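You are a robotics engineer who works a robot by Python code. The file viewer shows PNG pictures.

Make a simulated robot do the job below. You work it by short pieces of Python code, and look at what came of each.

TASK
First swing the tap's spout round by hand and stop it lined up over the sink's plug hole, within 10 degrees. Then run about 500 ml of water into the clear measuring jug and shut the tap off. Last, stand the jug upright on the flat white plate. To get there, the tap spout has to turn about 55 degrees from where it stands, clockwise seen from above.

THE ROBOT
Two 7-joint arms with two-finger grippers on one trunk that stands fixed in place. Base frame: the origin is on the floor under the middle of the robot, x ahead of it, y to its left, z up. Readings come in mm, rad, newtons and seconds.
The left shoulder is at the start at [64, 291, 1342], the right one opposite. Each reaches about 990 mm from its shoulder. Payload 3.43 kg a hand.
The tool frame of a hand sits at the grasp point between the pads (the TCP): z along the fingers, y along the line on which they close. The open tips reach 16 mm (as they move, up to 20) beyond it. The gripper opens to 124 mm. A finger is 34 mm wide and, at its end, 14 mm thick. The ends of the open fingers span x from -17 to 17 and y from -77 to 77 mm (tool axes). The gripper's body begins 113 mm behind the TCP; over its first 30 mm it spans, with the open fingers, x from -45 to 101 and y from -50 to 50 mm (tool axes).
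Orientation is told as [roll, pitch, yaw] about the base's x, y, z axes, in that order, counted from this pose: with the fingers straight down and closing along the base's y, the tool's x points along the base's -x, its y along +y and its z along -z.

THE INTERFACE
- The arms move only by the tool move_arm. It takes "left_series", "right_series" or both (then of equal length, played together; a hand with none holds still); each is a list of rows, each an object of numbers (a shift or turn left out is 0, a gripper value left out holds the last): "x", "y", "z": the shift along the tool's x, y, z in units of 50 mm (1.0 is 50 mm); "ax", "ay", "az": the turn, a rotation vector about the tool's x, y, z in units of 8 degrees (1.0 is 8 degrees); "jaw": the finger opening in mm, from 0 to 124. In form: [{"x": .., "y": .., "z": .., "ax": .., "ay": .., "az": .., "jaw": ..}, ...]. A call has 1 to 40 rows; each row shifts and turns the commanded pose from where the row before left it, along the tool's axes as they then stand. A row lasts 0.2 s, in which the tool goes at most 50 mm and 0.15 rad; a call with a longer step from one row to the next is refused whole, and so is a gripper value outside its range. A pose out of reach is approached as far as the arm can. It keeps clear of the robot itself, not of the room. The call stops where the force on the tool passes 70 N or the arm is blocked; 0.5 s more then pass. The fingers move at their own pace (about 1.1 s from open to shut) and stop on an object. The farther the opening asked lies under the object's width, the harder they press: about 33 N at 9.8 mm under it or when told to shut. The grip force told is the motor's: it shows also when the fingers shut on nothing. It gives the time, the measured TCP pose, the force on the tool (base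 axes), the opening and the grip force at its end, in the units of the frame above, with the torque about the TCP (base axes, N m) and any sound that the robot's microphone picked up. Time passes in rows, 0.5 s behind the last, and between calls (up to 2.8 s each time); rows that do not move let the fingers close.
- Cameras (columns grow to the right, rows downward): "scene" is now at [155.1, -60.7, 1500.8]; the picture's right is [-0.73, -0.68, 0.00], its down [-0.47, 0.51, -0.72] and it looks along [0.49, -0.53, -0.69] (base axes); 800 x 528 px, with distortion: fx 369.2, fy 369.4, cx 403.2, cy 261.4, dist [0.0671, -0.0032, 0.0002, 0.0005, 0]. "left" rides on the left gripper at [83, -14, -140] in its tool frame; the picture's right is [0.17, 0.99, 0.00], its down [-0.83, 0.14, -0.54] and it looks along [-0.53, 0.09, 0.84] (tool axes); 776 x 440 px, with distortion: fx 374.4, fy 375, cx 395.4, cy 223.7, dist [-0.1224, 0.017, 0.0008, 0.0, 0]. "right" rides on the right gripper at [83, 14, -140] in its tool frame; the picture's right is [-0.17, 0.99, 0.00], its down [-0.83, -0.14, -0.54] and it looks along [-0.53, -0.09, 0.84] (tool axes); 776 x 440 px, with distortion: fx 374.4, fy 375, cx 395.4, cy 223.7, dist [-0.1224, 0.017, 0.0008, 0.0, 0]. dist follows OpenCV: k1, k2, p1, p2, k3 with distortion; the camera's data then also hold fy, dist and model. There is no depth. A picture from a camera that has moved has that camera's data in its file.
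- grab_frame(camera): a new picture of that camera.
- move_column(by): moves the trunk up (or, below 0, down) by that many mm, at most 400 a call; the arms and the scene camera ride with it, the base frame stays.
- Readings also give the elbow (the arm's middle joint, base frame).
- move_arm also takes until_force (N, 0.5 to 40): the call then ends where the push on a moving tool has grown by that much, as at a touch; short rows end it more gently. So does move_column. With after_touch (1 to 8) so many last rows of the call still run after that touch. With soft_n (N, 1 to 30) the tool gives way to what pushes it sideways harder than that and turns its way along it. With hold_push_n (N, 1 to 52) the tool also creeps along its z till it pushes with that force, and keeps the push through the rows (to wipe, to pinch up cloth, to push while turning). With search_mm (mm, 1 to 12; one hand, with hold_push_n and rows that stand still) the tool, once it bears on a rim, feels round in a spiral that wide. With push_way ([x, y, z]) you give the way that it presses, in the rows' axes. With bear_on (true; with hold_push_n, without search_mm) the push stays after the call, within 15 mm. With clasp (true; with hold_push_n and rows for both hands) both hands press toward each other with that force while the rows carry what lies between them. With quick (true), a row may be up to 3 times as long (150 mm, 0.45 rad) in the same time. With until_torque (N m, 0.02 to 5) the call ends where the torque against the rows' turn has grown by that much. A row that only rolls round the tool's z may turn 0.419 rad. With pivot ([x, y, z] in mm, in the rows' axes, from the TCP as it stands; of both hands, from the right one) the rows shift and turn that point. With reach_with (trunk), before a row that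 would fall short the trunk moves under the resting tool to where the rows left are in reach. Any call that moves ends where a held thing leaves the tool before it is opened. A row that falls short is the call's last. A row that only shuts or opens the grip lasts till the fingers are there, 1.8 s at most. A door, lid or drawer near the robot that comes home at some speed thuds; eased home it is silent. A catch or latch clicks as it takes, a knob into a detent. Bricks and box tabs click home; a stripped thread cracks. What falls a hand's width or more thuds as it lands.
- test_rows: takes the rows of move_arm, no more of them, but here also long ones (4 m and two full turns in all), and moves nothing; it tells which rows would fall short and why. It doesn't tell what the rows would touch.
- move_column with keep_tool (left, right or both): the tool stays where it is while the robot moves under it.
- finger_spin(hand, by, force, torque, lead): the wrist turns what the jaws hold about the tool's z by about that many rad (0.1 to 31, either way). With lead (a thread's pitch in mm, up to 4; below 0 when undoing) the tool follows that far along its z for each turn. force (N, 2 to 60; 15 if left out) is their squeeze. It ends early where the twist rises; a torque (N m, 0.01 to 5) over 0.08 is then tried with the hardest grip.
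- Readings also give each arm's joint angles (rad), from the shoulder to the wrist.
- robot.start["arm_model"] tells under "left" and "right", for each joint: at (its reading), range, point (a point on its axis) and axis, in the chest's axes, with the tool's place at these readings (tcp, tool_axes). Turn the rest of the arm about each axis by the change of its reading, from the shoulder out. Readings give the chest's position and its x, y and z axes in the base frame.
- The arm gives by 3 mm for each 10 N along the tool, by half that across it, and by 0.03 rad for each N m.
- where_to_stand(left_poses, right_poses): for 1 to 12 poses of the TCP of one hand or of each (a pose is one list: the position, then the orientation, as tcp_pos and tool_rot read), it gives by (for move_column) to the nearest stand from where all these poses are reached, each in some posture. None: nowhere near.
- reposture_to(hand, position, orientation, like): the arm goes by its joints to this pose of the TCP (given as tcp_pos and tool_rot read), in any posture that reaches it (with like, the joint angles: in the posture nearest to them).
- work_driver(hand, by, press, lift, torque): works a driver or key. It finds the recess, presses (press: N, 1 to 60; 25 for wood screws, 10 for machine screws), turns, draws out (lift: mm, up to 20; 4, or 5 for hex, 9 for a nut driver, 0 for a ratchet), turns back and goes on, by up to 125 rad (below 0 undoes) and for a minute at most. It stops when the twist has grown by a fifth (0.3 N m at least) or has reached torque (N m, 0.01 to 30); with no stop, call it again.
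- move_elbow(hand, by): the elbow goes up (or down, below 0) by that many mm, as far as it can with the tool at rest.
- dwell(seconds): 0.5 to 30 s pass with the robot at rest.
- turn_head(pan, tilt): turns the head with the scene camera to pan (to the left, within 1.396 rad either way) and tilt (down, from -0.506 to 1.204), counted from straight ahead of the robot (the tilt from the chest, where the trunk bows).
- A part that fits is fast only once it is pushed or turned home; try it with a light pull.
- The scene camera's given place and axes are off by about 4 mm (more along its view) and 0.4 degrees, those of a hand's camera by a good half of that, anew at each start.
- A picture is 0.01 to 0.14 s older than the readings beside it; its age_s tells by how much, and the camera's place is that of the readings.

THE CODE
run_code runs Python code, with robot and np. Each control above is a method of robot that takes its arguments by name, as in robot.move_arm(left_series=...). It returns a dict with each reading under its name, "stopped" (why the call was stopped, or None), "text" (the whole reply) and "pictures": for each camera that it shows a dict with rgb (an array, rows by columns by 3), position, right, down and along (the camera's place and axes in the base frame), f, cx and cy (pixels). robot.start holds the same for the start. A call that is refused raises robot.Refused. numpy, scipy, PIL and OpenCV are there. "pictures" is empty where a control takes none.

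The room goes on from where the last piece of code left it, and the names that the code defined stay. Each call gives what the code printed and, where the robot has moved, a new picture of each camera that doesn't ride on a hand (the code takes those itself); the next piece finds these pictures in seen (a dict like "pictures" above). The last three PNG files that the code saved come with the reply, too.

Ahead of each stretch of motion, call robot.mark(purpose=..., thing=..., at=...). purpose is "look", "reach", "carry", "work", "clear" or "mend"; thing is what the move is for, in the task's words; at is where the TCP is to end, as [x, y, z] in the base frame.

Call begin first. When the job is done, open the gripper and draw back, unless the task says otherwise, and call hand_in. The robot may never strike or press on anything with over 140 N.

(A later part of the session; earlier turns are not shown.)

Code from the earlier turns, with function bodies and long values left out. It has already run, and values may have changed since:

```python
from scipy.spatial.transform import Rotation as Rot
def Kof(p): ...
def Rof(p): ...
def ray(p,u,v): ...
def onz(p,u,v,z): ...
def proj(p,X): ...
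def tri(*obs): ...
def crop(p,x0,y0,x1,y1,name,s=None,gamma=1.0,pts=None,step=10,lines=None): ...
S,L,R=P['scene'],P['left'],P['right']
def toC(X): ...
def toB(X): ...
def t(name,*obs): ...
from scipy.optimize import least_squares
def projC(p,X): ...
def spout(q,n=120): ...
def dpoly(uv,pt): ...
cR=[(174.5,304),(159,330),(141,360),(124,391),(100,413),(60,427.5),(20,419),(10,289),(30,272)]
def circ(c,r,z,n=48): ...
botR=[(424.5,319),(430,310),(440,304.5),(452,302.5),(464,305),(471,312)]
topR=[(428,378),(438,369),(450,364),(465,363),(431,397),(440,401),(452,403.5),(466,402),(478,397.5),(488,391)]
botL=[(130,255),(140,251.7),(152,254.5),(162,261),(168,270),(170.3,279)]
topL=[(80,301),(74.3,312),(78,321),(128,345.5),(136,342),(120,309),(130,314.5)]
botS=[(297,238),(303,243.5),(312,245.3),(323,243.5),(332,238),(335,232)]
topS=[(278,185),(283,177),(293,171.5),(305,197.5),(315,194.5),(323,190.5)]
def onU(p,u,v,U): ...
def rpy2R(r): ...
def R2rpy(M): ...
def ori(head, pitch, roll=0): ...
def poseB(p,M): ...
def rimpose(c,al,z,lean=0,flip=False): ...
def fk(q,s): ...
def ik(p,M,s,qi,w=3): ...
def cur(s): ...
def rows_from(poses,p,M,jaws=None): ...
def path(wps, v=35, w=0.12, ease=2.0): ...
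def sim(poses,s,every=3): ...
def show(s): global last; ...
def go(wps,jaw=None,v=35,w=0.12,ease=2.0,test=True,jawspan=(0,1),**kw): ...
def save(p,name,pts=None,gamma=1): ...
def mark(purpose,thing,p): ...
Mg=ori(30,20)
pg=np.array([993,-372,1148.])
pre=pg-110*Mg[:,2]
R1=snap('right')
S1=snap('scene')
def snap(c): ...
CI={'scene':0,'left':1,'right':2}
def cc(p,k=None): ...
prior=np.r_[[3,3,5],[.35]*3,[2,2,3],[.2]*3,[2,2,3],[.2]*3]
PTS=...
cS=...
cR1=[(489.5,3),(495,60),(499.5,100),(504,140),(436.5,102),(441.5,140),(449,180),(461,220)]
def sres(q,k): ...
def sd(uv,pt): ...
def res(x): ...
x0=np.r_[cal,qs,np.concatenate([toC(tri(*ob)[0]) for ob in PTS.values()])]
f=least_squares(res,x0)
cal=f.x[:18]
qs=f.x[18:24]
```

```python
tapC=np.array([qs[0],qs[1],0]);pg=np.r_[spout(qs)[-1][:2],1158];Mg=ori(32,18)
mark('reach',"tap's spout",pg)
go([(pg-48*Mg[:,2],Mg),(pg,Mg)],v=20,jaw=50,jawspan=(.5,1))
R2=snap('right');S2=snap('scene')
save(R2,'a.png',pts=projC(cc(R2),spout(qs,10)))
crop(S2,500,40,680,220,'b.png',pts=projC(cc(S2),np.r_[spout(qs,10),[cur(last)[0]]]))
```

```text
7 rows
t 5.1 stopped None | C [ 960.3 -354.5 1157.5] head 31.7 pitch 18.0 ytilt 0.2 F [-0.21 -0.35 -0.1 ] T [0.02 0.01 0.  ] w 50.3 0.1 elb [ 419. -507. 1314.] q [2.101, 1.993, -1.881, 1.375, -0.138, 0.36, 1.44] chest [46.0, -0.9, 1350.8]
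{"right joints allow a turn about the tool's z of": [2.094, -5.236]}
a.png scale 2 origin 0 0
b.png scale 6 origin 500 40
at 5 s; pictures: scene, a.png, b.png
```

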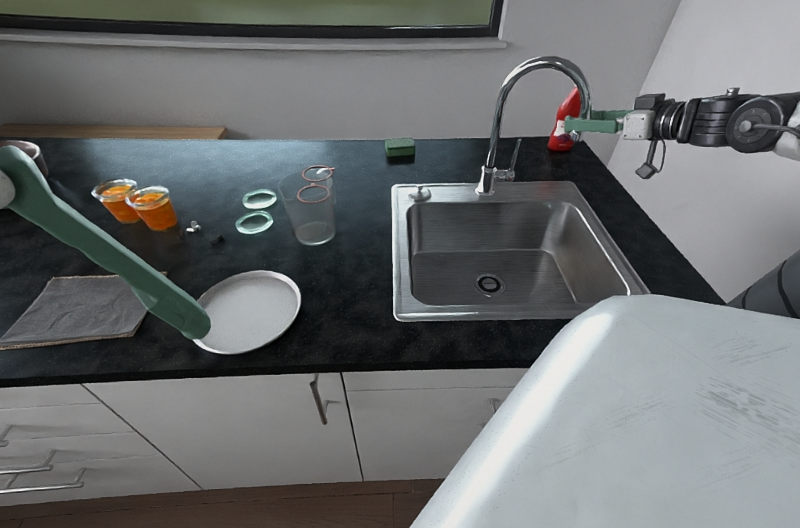

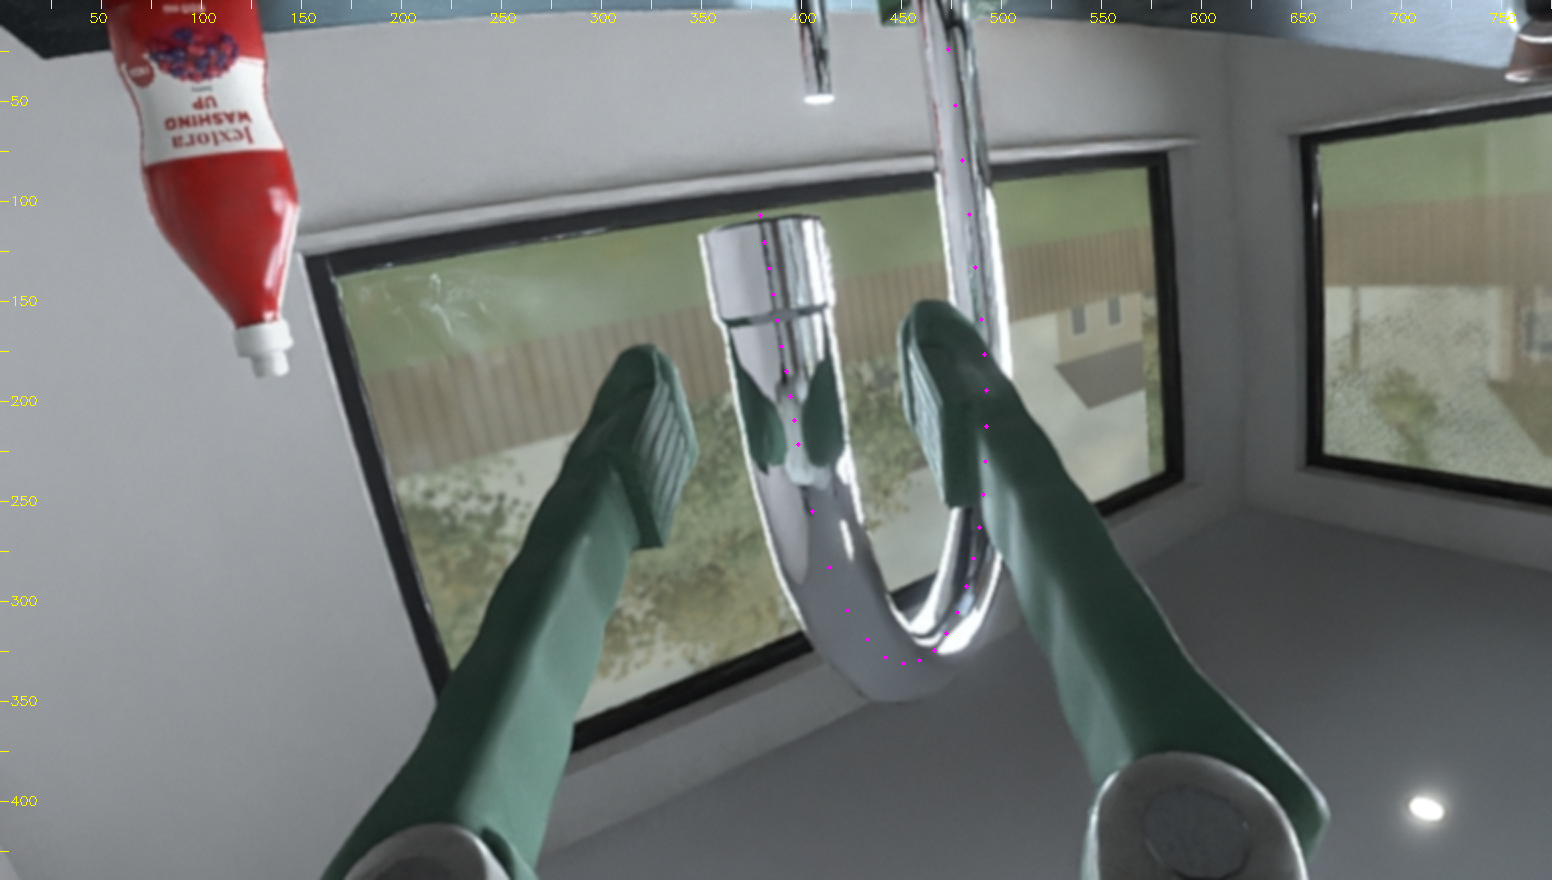

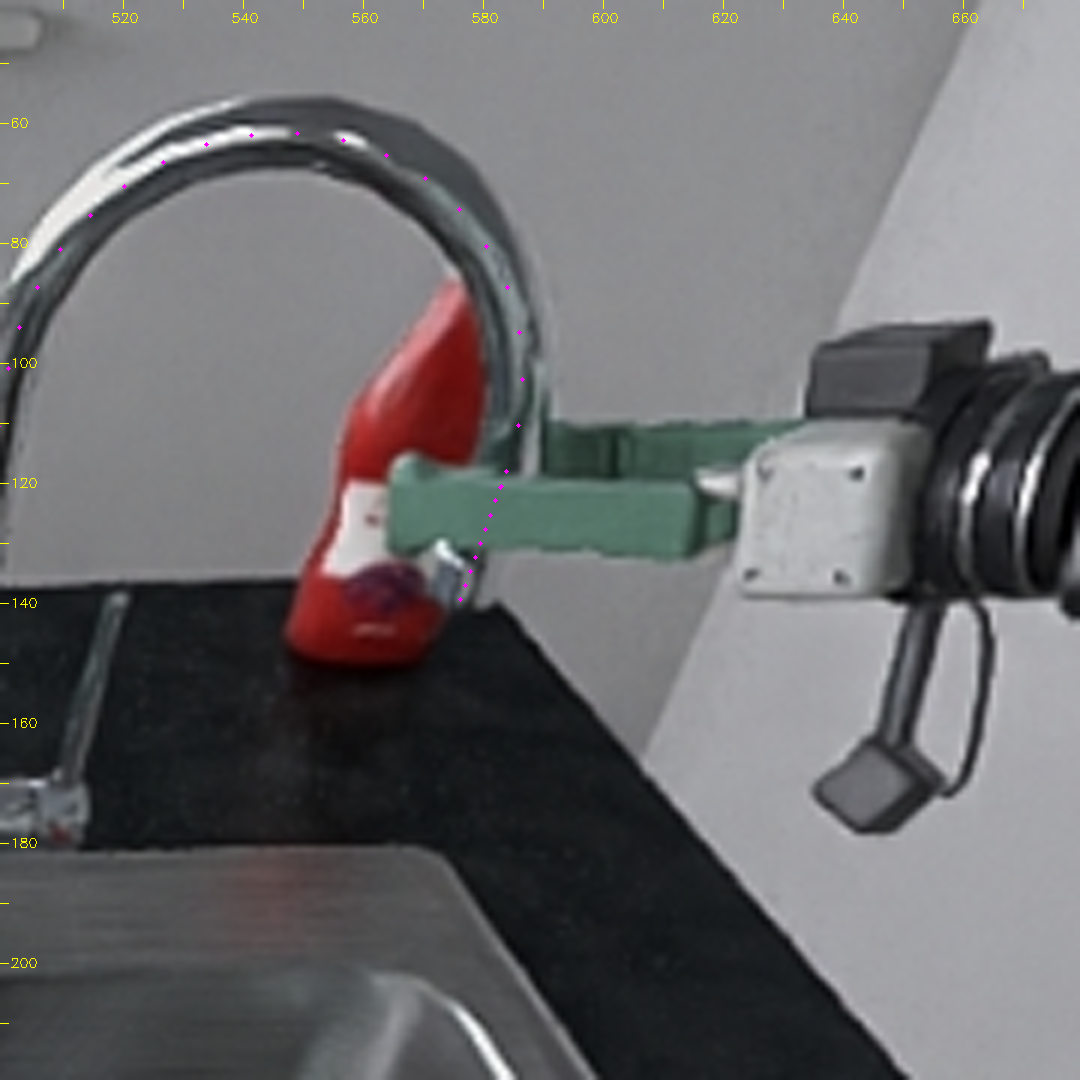

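```python
s=robot.move_arm(right_series=[{'jaw':18}]);show(s)
def arc(p,M,c,axis,ang,n,turn=1.0):
    k=np.arange(n)+.5;sp=np.minimum(1,np.minimum(k+.25,n-k+.25)/2.25);fr=np.cumsum(sp)/sp.sum();out=[]
    for x in fr:
        Q=Rot.from_rotvec(np.array(axis,float)*np.radians(ang*x)).as_matrix();Q2=Rot.from_rotvec(np.array(axis,float)*np.radians(ang*x*turn)).as_matrix()
        out.append((c+Q@(p-c),Q2@M))
    return out
p,M=cur(last);ps=arc(p,M,tapC,[0,0,1],-54.4,16);rows=rows_from(ps,p,M)
tx=robot.test_rows(right_series=rows)['text'];print(tx)
if 'every' in tx and last['right_finger_force']>2:
    mark('work',"tap's spout",ps[-1][0])
    s=robot.move_arm(right_series=rows);show(s)
R3=snap('right');S3=snap('scene');q3=qs.copy();q3[2]=0
save(R3,'a.png',pts=projC(cc(R3),spout(q3,10)))
crop(S3,440,40,680,310,'b.png',pts=projC(cc(S3),spout(q3,10)))
```

```text
t 5.8 stopped None | C [ 960.3 -355.  1157.6] head 31.5 pitch 18.0 ytilt 0.2 F [ 0.57  0.57 -0.5 ] T [ 0.   -0.03  0.03] w 20.0 6.2 elb [ 417. -508. 1317.] q [2.101, 1.995, -1.881, 1.379, -0.136, 0.353, 1.442] chest [46.0, -0.8, 1350.8]
{'left_mean force': [0.01, 0.05, 0.15], 'right_mean force': [0.19, -0.05, -0.25], "right joints allow a turn about the tool's z of": [2.094, -5.236]}
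right hand would fall short: row 14, 15, 16 (row 14: joint 3, 7 at its end (1 is at the shoulder); short by 6.0 mm and 0.035 rad; another posture of the arm reaches the last pose; with reach_with the robot looks for a place from which the rows are in reach)
a.png scale 2 origin 0 0
b.png scale 4 origin 440 40
at 6 s; pictures: scene, a.png, b.png
```

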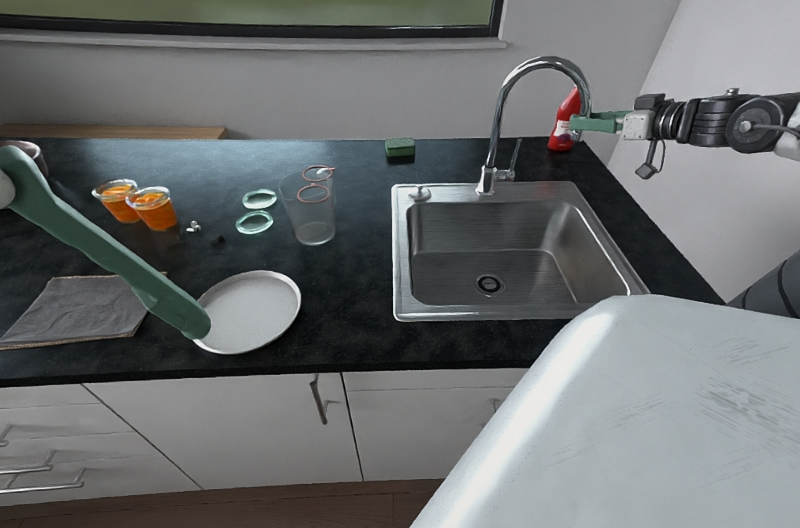

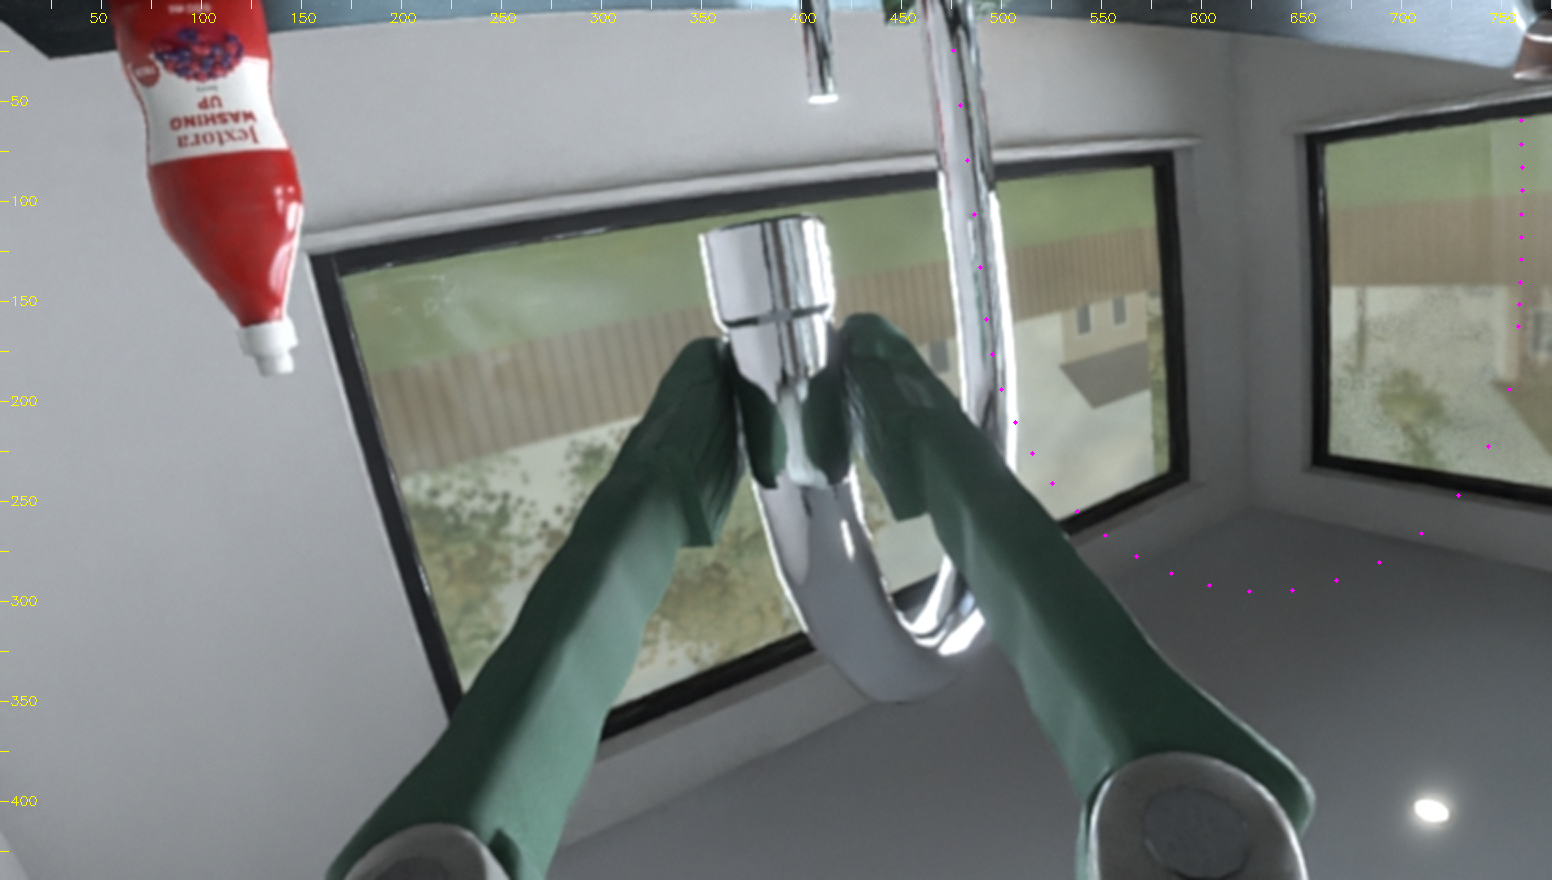

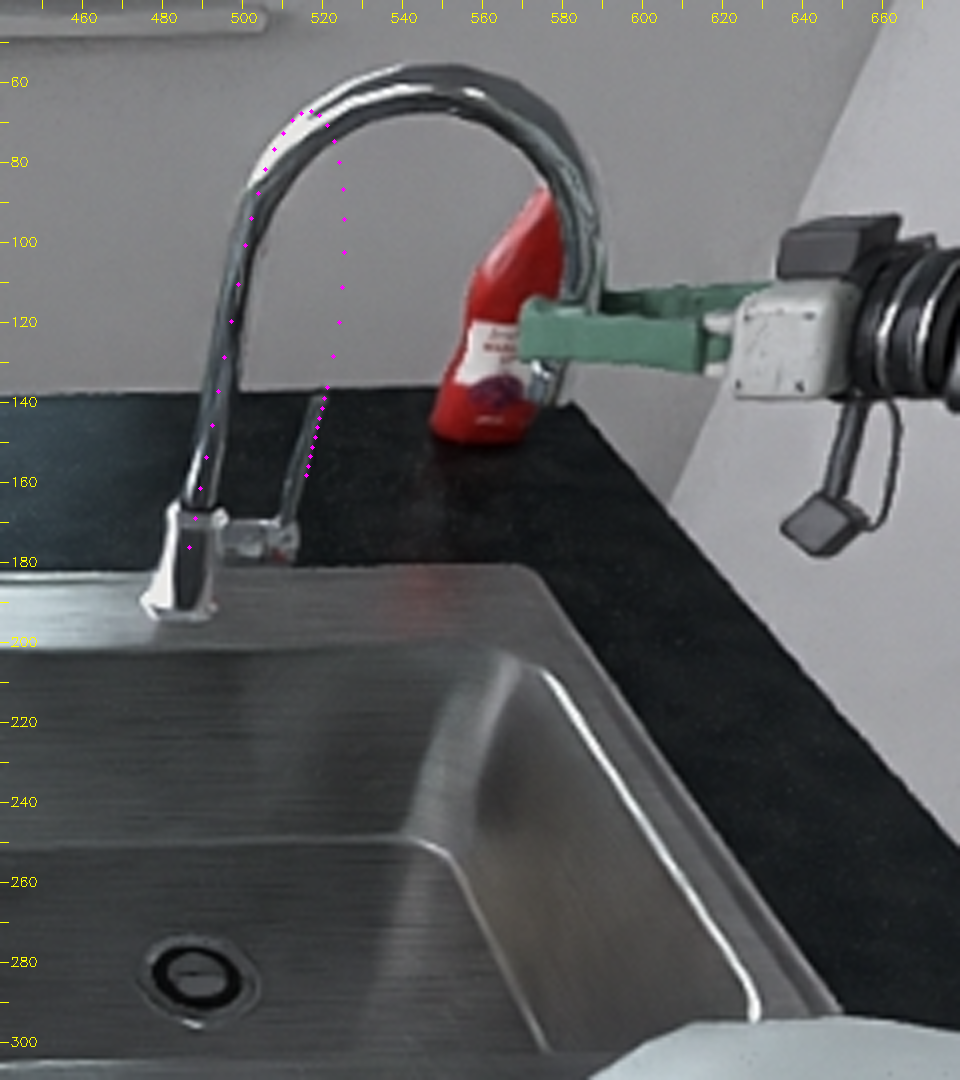

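```python
p,M=cur(last);ps=arc(p,M,tapC,[0,0,1],-54.5,14,turn=0.5);rows=rows_from(ps,p,M)
tx=robot.test_rows(right_series=rows)['text'];print(tx)
if 'every' in tx:
    mark('work',"tap's spout",ps[-1][0])
    s=robot.move_arm(right_series=rows);show(s)
R3=snap('right');S3=snap('scene')
save(R3,'a.png',pts=projC(cc(R3),spout(q3,10)))
crop(S3,440,40,680,310,'b.png',pts=projC(cc(S3),spout(q3,10)))
```

```text
every row is in reach
t 8.9 stopped None | C [ 881.1 -200.6 1159.6] head 4.0 pitch 17.6 ytilt 0.5 F [6.43 0.35 1.  ] T [-0.02 -0.09  0.01] w 19.6 4.9 elb [ 437. -499. 1311.] q [2.157, 1.937, -1.995, 2.138, -0.07, -0.923, 1.667] chest [47.8, -1.1, 1349.4]
{"right joints allow a turn about the tool's z of": [1.571, -4.887]}
a.png scale 2 origin 0 0
b.png scale 4 origin 440 40
at 9 s; pictures: scene, a.png, b.png
```

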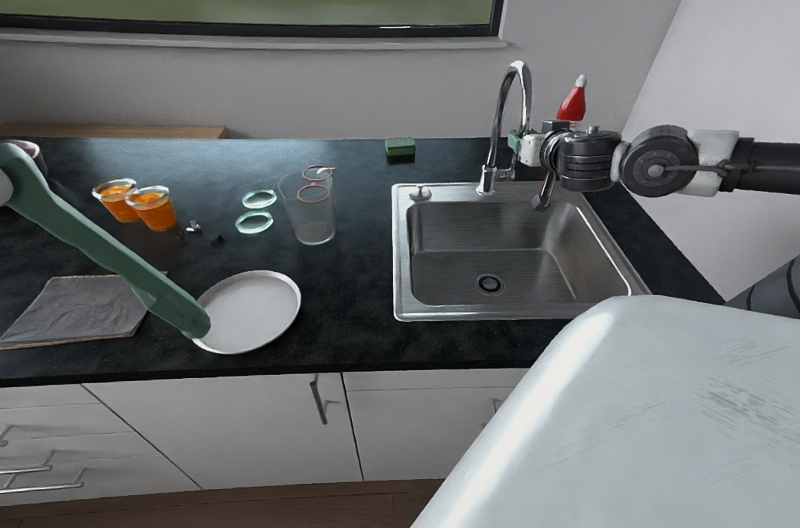

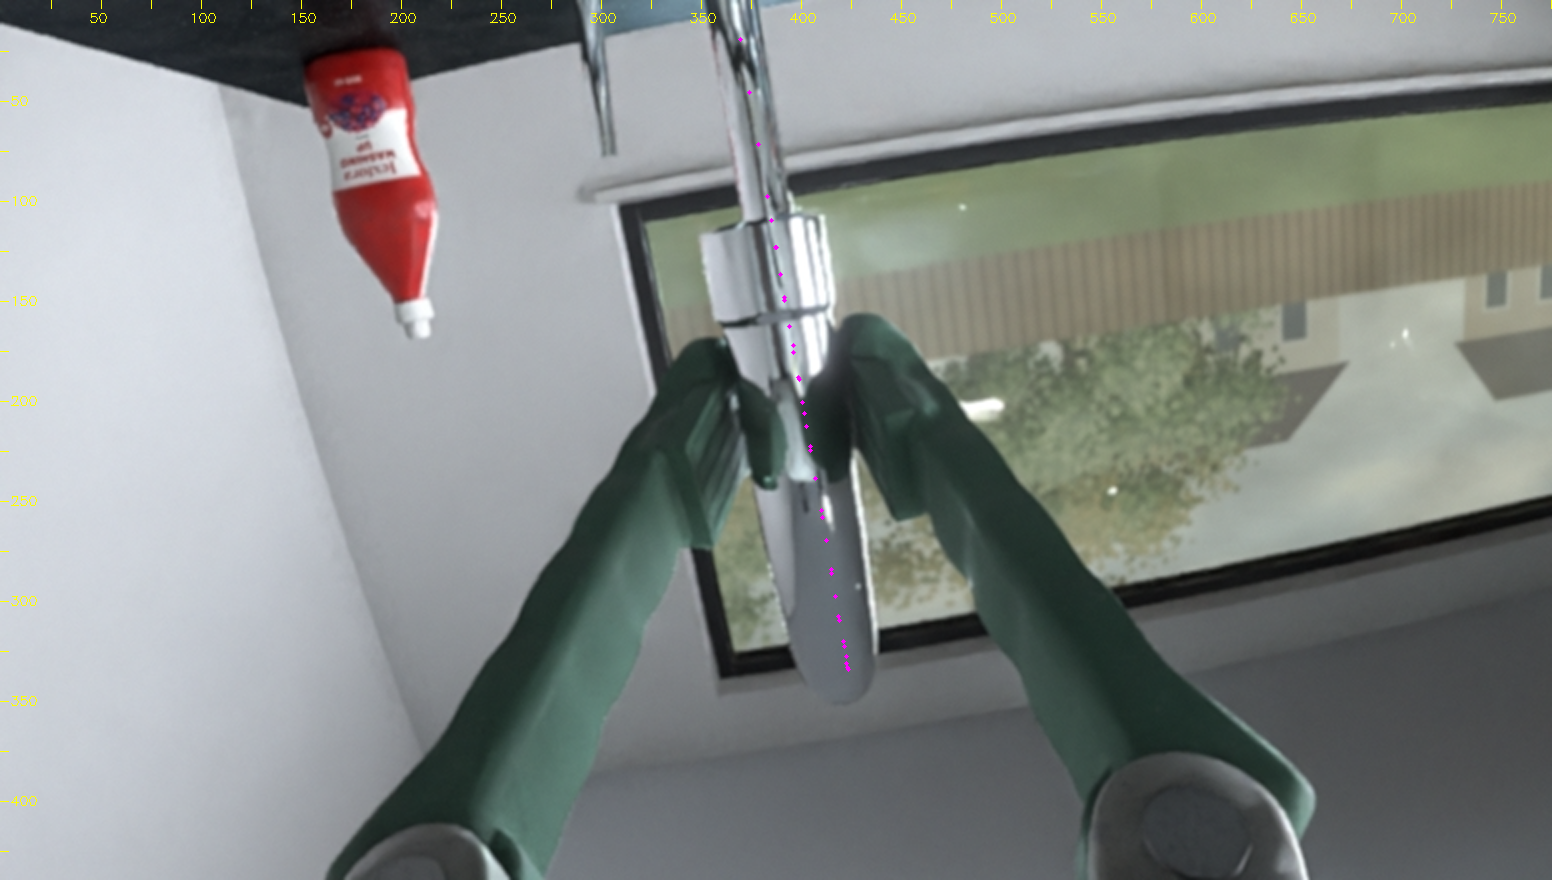

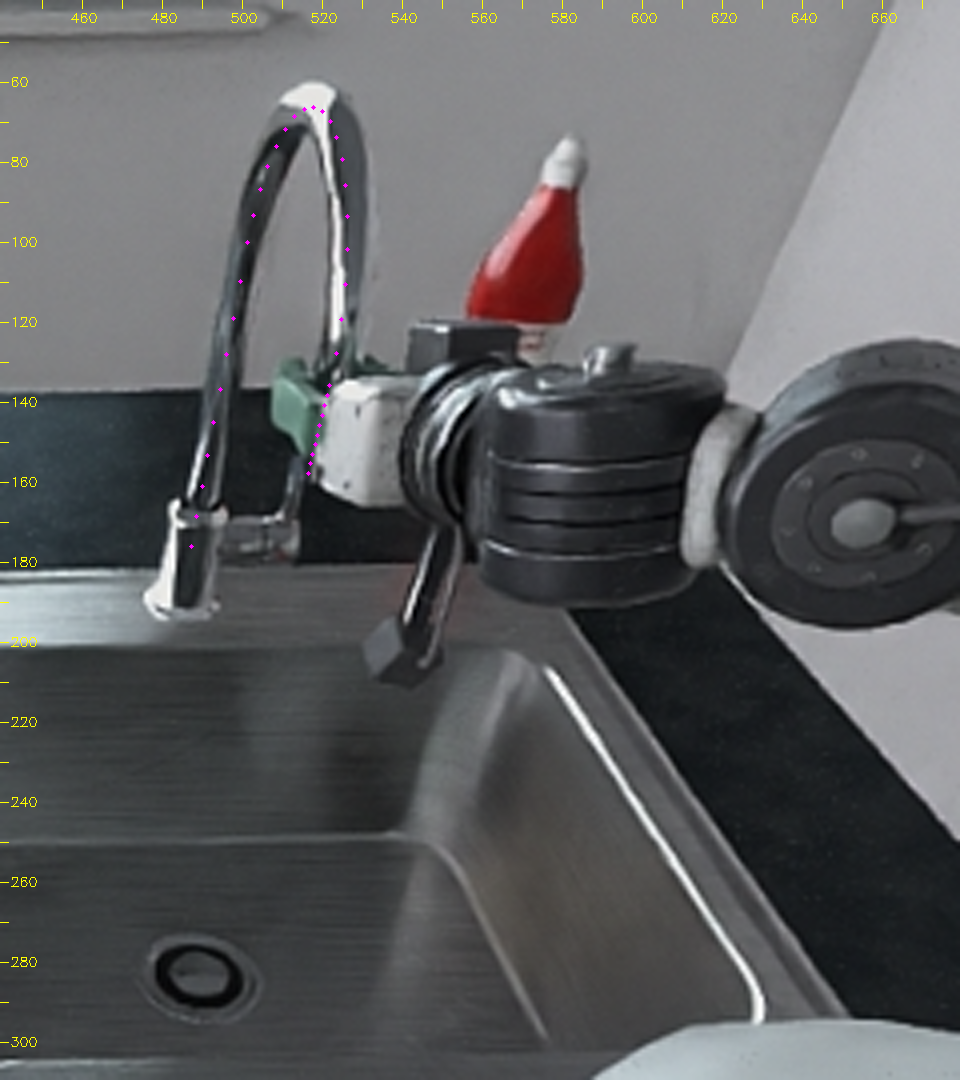

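```python
def res(q):
    r=[]
    for p,b,tp in [(R,botR,topR),(L,botL,topL),(S,botS,topS)]:
        uv=projC(cc(p),circ(q[:2],q[2],q[5],100));r+=[sd(uv,np.array(c)) for c in b]
        uv=projC(cc(p),circ(q[:2],q[3],q[4],100));r+=[sd(uv,np.array(c)) for c in tp]
    return np.array(r)
f=least_squares(res,[898,270,47,57,1052,907]);print(f.x,f.fun.round(1));qj=f.x
def tc(name,*ob): return toC(t(name,*[(cc(p),u,v) for p,u,v in ob]))
he=tc('handle end',(S,333,202),(L,102,287),(R,408,349))
lip=tc('jug lip',(S,285,199),(L,139,322),(R,498,372))
ht=tc('handle top',(S,322,169),(L,79,326),(R,415,395))
for X in (he,lip,ht): d=X[:2]-qj[:2];print(np.degrees(np.arctan2(d[1],d[0])),np.linalg.norm(d))
crop(S3,170,255,320,370,'a.png');crop(L,220,180,340,310,'b.png')
```

```text
[ 895.459  265.353   48.041   59.25  1054.762  908.029] [-0.8 -0.5 -0.2 -0.2 -0.4  0.3  1.2  0.5 -0.   0.6 -0.1  0.1 -0.4 -0.1  0.5  0.3  0.2 -0.2 -0.2 -0.1  0.9  0.4 -0.4 -0.5  0.   0.3 -0.1 -0.3 -2.2
 -0.1  0.   0.1  0.2  0.2  0.2 -0.2 -0.2 -0.3 -0.6  0.5  1.1]
handle end C [980.5 225.2 943.7] B [ 852.6 -534.1  943.7] [1.8, 1.3, 1.1]
jug lip C [ 834.3  298.7 1053.3] B [ 801.1 -378.7 1053.3] [1.6, 1.1, 0.7]
handle top C [ 984.2  240.2 1038.2] B [ 865.8 -526.1 1038.2] [1.6, 1.3, 0.4]
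-25.280717588506796 94.09369638403888
151.42213727598028 69.65667553649367
-15.811873376366242 92.22192979559586
a.png scale 9 origin 170 255
b.png scale 8 origin 220 180
at 9 s; pictures: a.png, b.png
```

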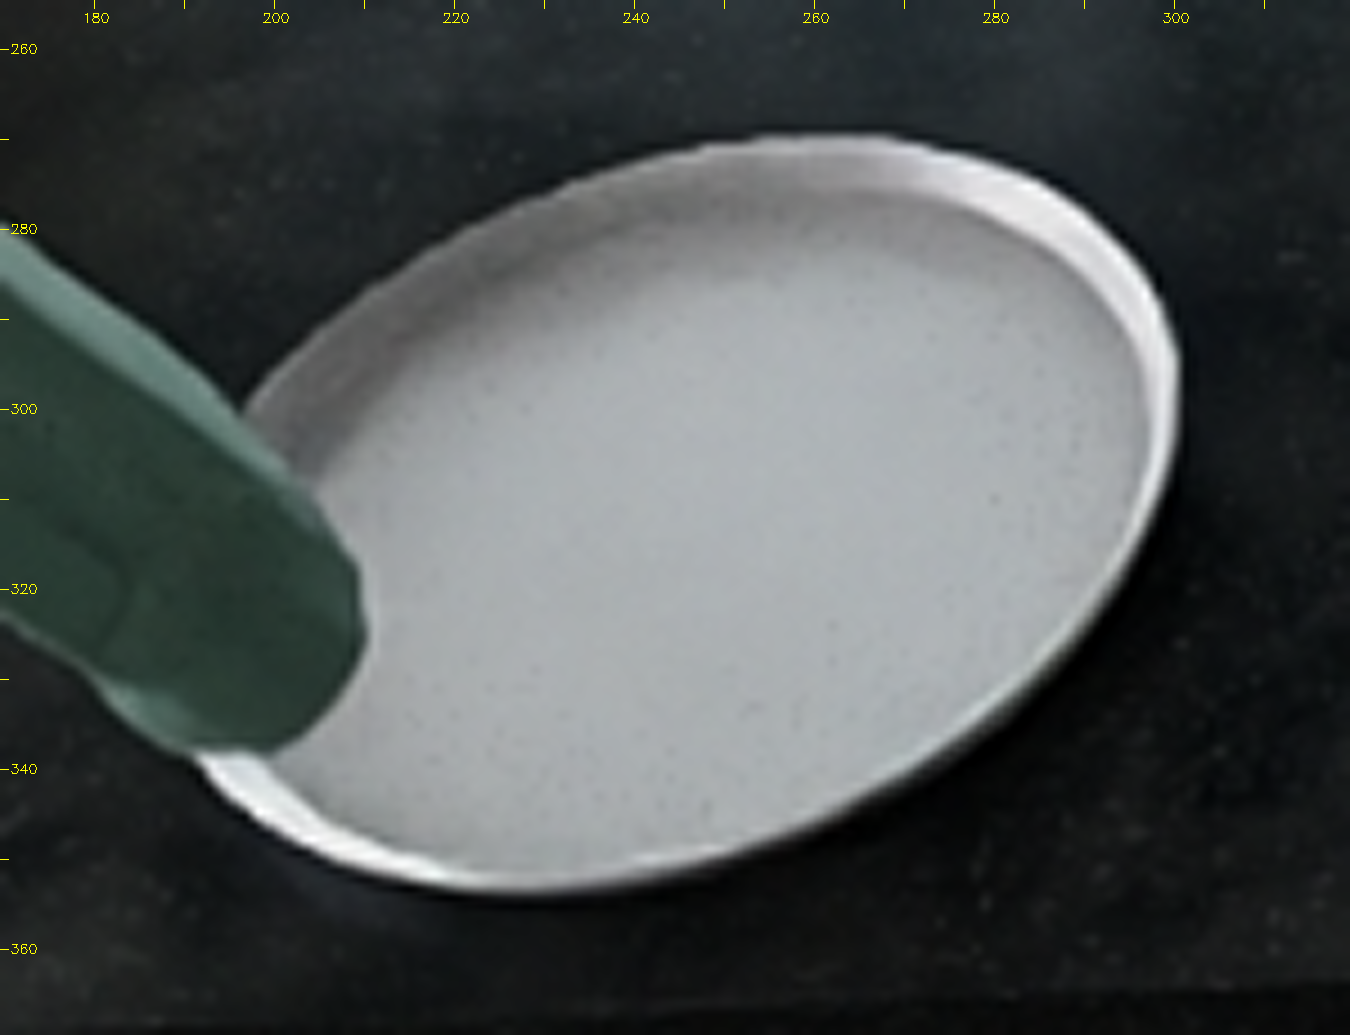

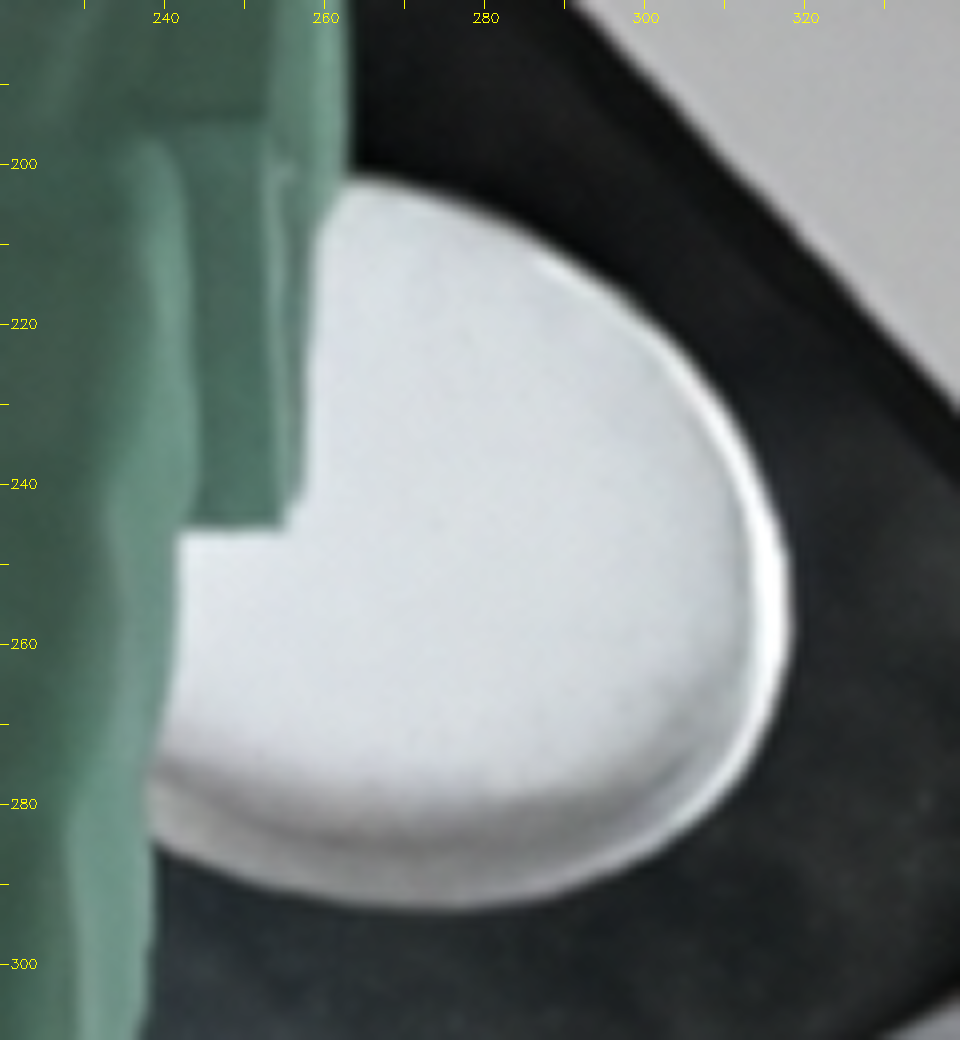

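```python
plS=[(197,299),(210,287),(230,275.5),(262,269.2),(285,275),(297,286),(300.6,298),(296,317),(283,334),(260,347.5),(228,354),(207,350),(192,340)]
plL=[(265,201),(285,207),(302,219),(314,237),(318.7,256),(313,277),(298,287.5),(275,293.5),(255,291.5),(240,286)]
plR=[(523.5,278),(555,308.5),(638.5,250),(602,216),(622,283.5)]
def res(q):
    r=[]
    for p,b in [(S3,plS),(L,plL),(R,plR)]:
        uv=projC(cc(p),circ(q[:2],q[2],q[3],100));r+=[sd(uv,np.array(c)) for c in b]
    return np.array(r)
f=least_squares(res,[645,370,108,925]);print('plate',f.x,f.fun.round(1));qp=f.x
p,M=cur(last)
mark('clear',"tap's spout",p-50*M[:,2])
show(robot.move_arm(right_series=[{'jaw':42}]))
p,M=cur(last)
stage=np.array([865,70,1120.])
mark('reach',"clear measuring jug",[979,222,995])
go([(p-55*M[:,2],M),([812,-130,1165],ori(18,25)),(stage,ori(52,42))],v=35,w=.12)
show(robot.move_column(by=-220,keep_tool='right'))
print(last['text'])
R4=snap('right');S4=snap('scene');L4=snap('left')
save(R4,'a.png');save(S4,'b.png');save(L4,'c.png')
```

```text
plate [643.149 363.755 106.318 923.655] [-0.   0.1 -0.4 -0.4  0.6  1.   0.9  0.1 -1.2 -0.8 -0.3  0.6  0.4 -0.1 -1.  -0.8  0.8  0.9 -0.5  0.6 -0.3 -0.7 -0.8  0.2 -0.6 -0.   0.3  0.2]
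t 10.6 stopped None | C [ 880.8 -200.7 1159.8] head 3.9 pitch 17.6 ytilt 0.5 F [ 0.42 -0.28 -0.5 ] T [-0.04 -0.01 -0.01] w 42.4 0.1 elb [ 439. -499. 1308.] q [2.155, 1.936, -1.993, 2.138, -0.07, -0.925, 1.67] chest [46.7, 0.5, 1349.3]
{'left_mean force': [-0.12, -0.1, -0.16], 'right_mean force': [0.65, -0.6, -0.41], "right joints allow a turn about the tool's z of": [1.571, -4.887]}
13 rows
t 13.7 stopped None | C [ 859.9   69.4 1117.2] head 52.8 pitch 42.7 ytilt 0.2 F [0.92 0.49 0.5 ] T [ 0.01  0.01 -0.02] w 42.4 0.1 elb [ 580. -361. 1346.] q [2.03, 1.417, -1.642, 1.768, -0.737, -0.157, 1.726] chest [46.6, -0.4, 1349.3]
{"right joints allow a turn about the tool's z of": [1.222, -4.712]}
t 17.5 stopped None | C [ 859.9   68.7 1117.2] head 52.6 pitch 42.3 ytilt 0.2 F [-0.    0.42 -0.1 ] T [-0.02  0.02  0.01] w 42.4 0.1 elb [ 613. -325. 1178.] q [2.651, 1.361, -1.37, 1.735, -1.372, -0.016, 1.84] chest [90.7, 0.9, 1136.1]
{'the left hand was carried 10.0 mm aside': ''}
clock: 17.5
left_tcp_pos: [364.8, -11.0, 1093.6]
left_tool_rot: [0.0, 0.046, 0.002]
left_ft_force: [0.0, 0.4, -0.3]
left_ft_torque: [0.03, 0.03, 0.0]
left_width: 123.6
left_finger_force: 0.1
left_joint angles: [2.96, 0.056, -1.396, 1.894, -1.464, 0.812, -2.756]
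left_elbow: [389.2, 282.0, 1390.9]
right_tcp_pos: [656.6, -559.5, 1117.2]
right_tool_rot: [0.005, -0.832, 0.126]
right_ft_force: [0.3, 0.3, -0.1]
right_ft_torque: [0.0, 0.03, 0.01]
right_width: 42.4
right_finger_force: 0.1
right_joint angles: [2.651, 1.361, -1.37, 1.735, -1.372, -0.016, 1.84]
right_elbow: [203.7, -663.3, 1177.6]
trunk travel left (down, up): [-273.0, 317.0]
chest position: [90.7, 0.9, 1136.1]
chest axes: [[0.8002, 0.0, -0.5998], [0.0, 1.0, 0.0], [0.5998, 0.0, 0.8002]]
head pan, tilt: [-0.82, 0.764]
the left hand was carried 10.0 mm aside
a.png scale 2 origin 0 0
b.png scale 2 origin 0 0
c.png scale 2 origin 0 0
at 18 s; pictures: scene, a.png, b.png, c.png
```

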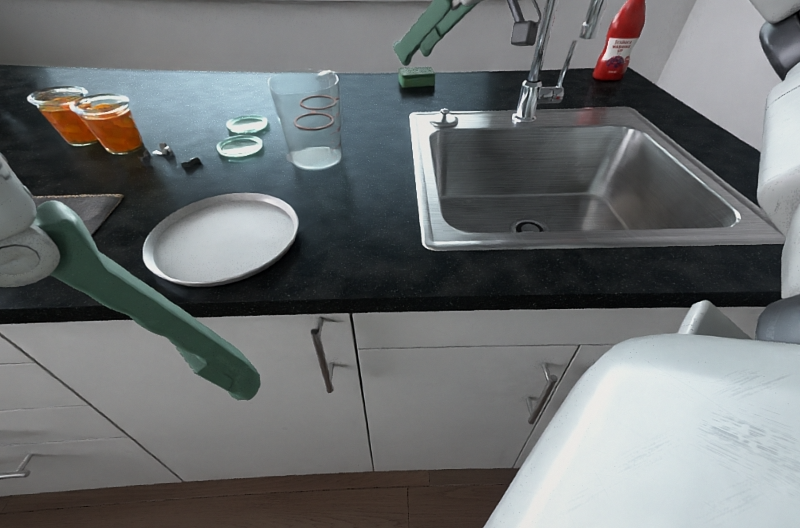

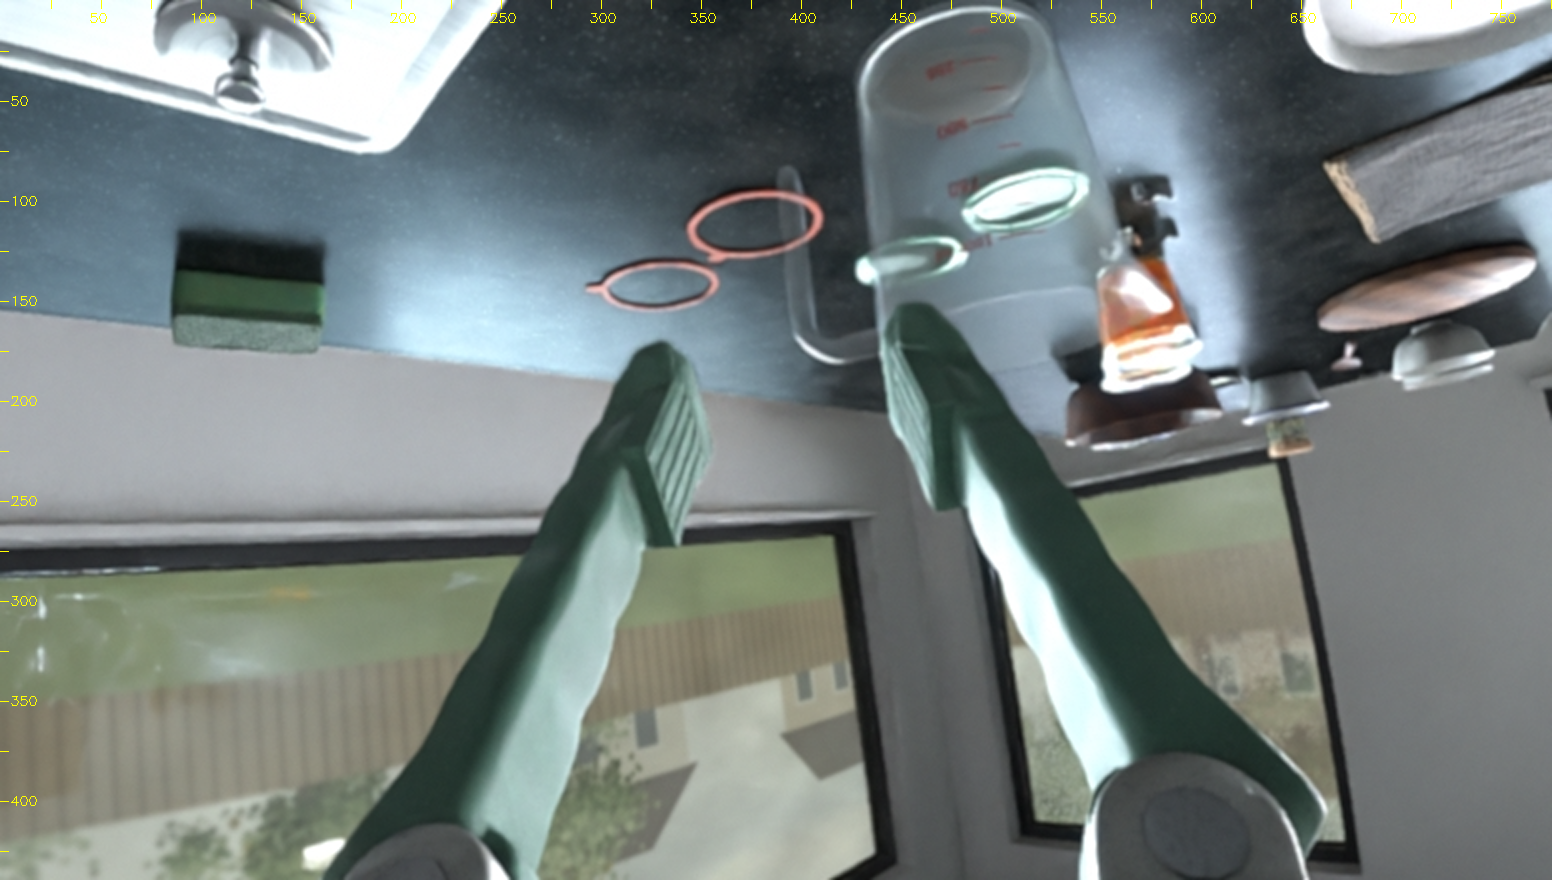

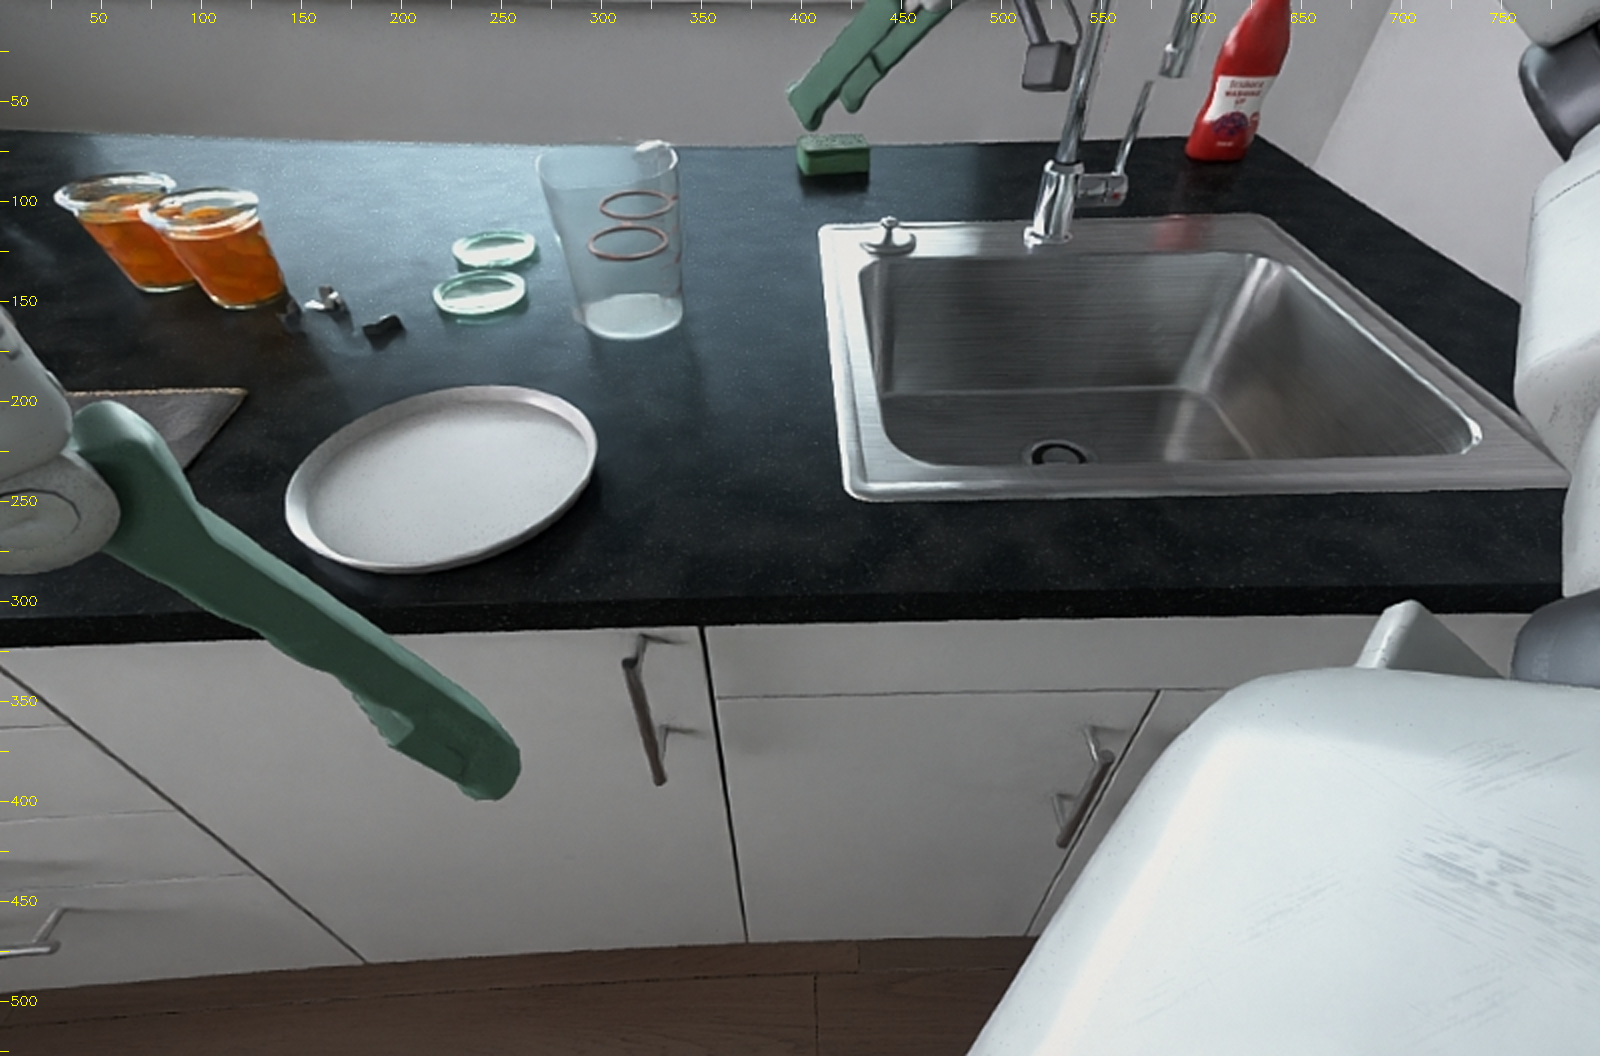

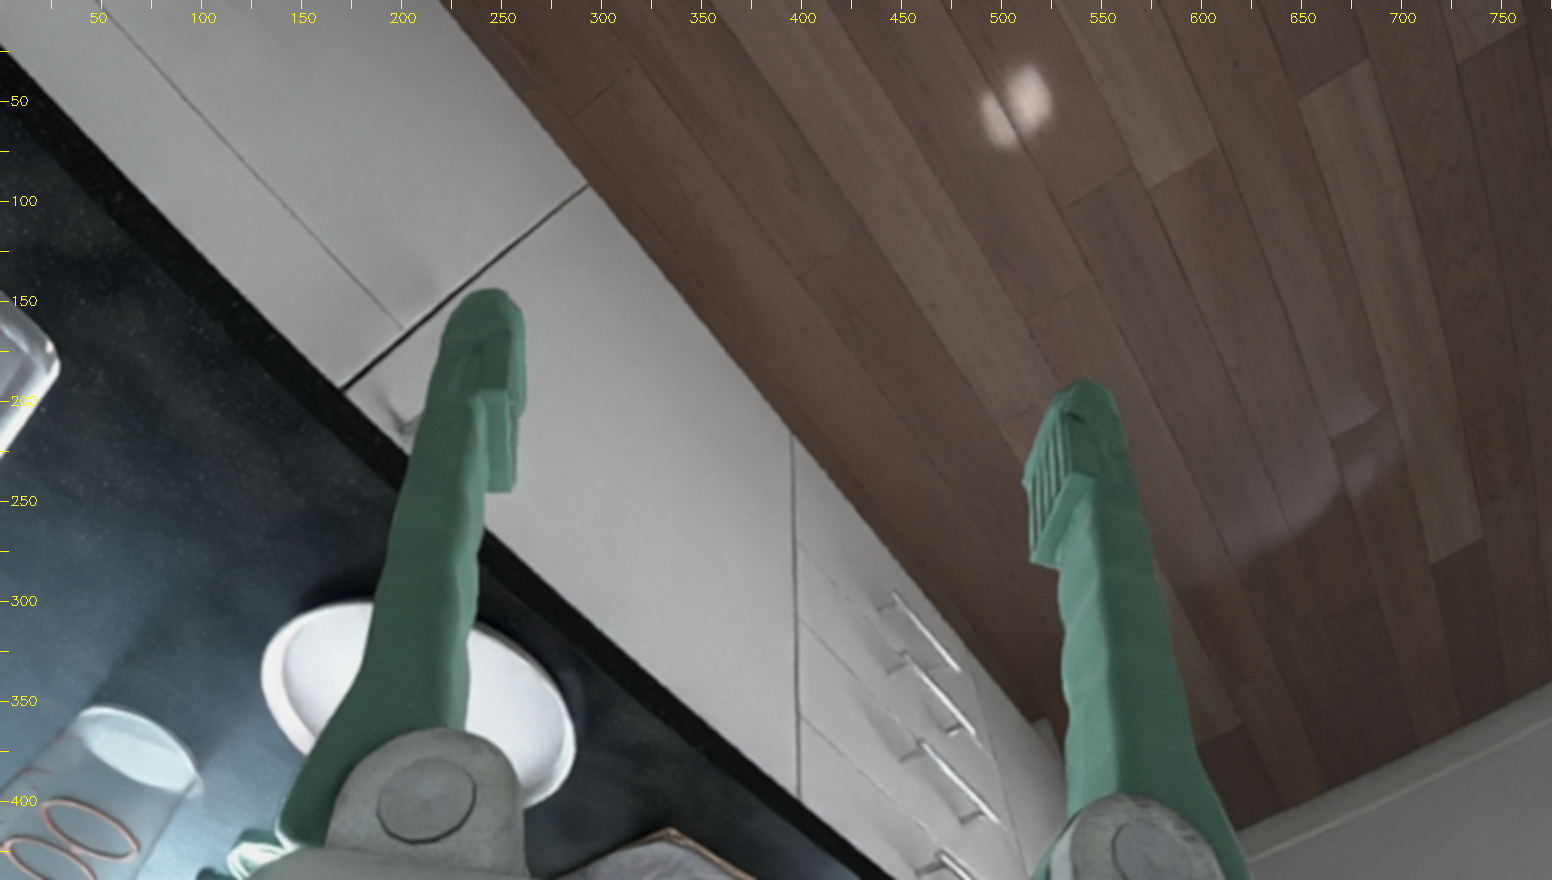

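```python
jp=np.r_[circ(qj[:2],qj[2],qj[5]),circ(qj[:2],qj[3],qj[4])]
crop(R4,370,0,580,200,'a.png',s=6,pts=projC(cc(R4),jp))
crop(S4,255,60,355,180,'b.png',pts=projC(cc(S4),jp))
crop(S4,490,0,620,130,'c.png')
print(toC(S4['position']),toC(R4['position']))
```

```text
a.png scale 6 origin 370 0
b.png scale 9 origin 255 60
c.png scale 8 origin 490 0
[ 199.546  113.561 1271.6  ] [ 750.17   -47.871 1150.5  ]
at 18 s; pictures: a.png, b.png, c.png
```

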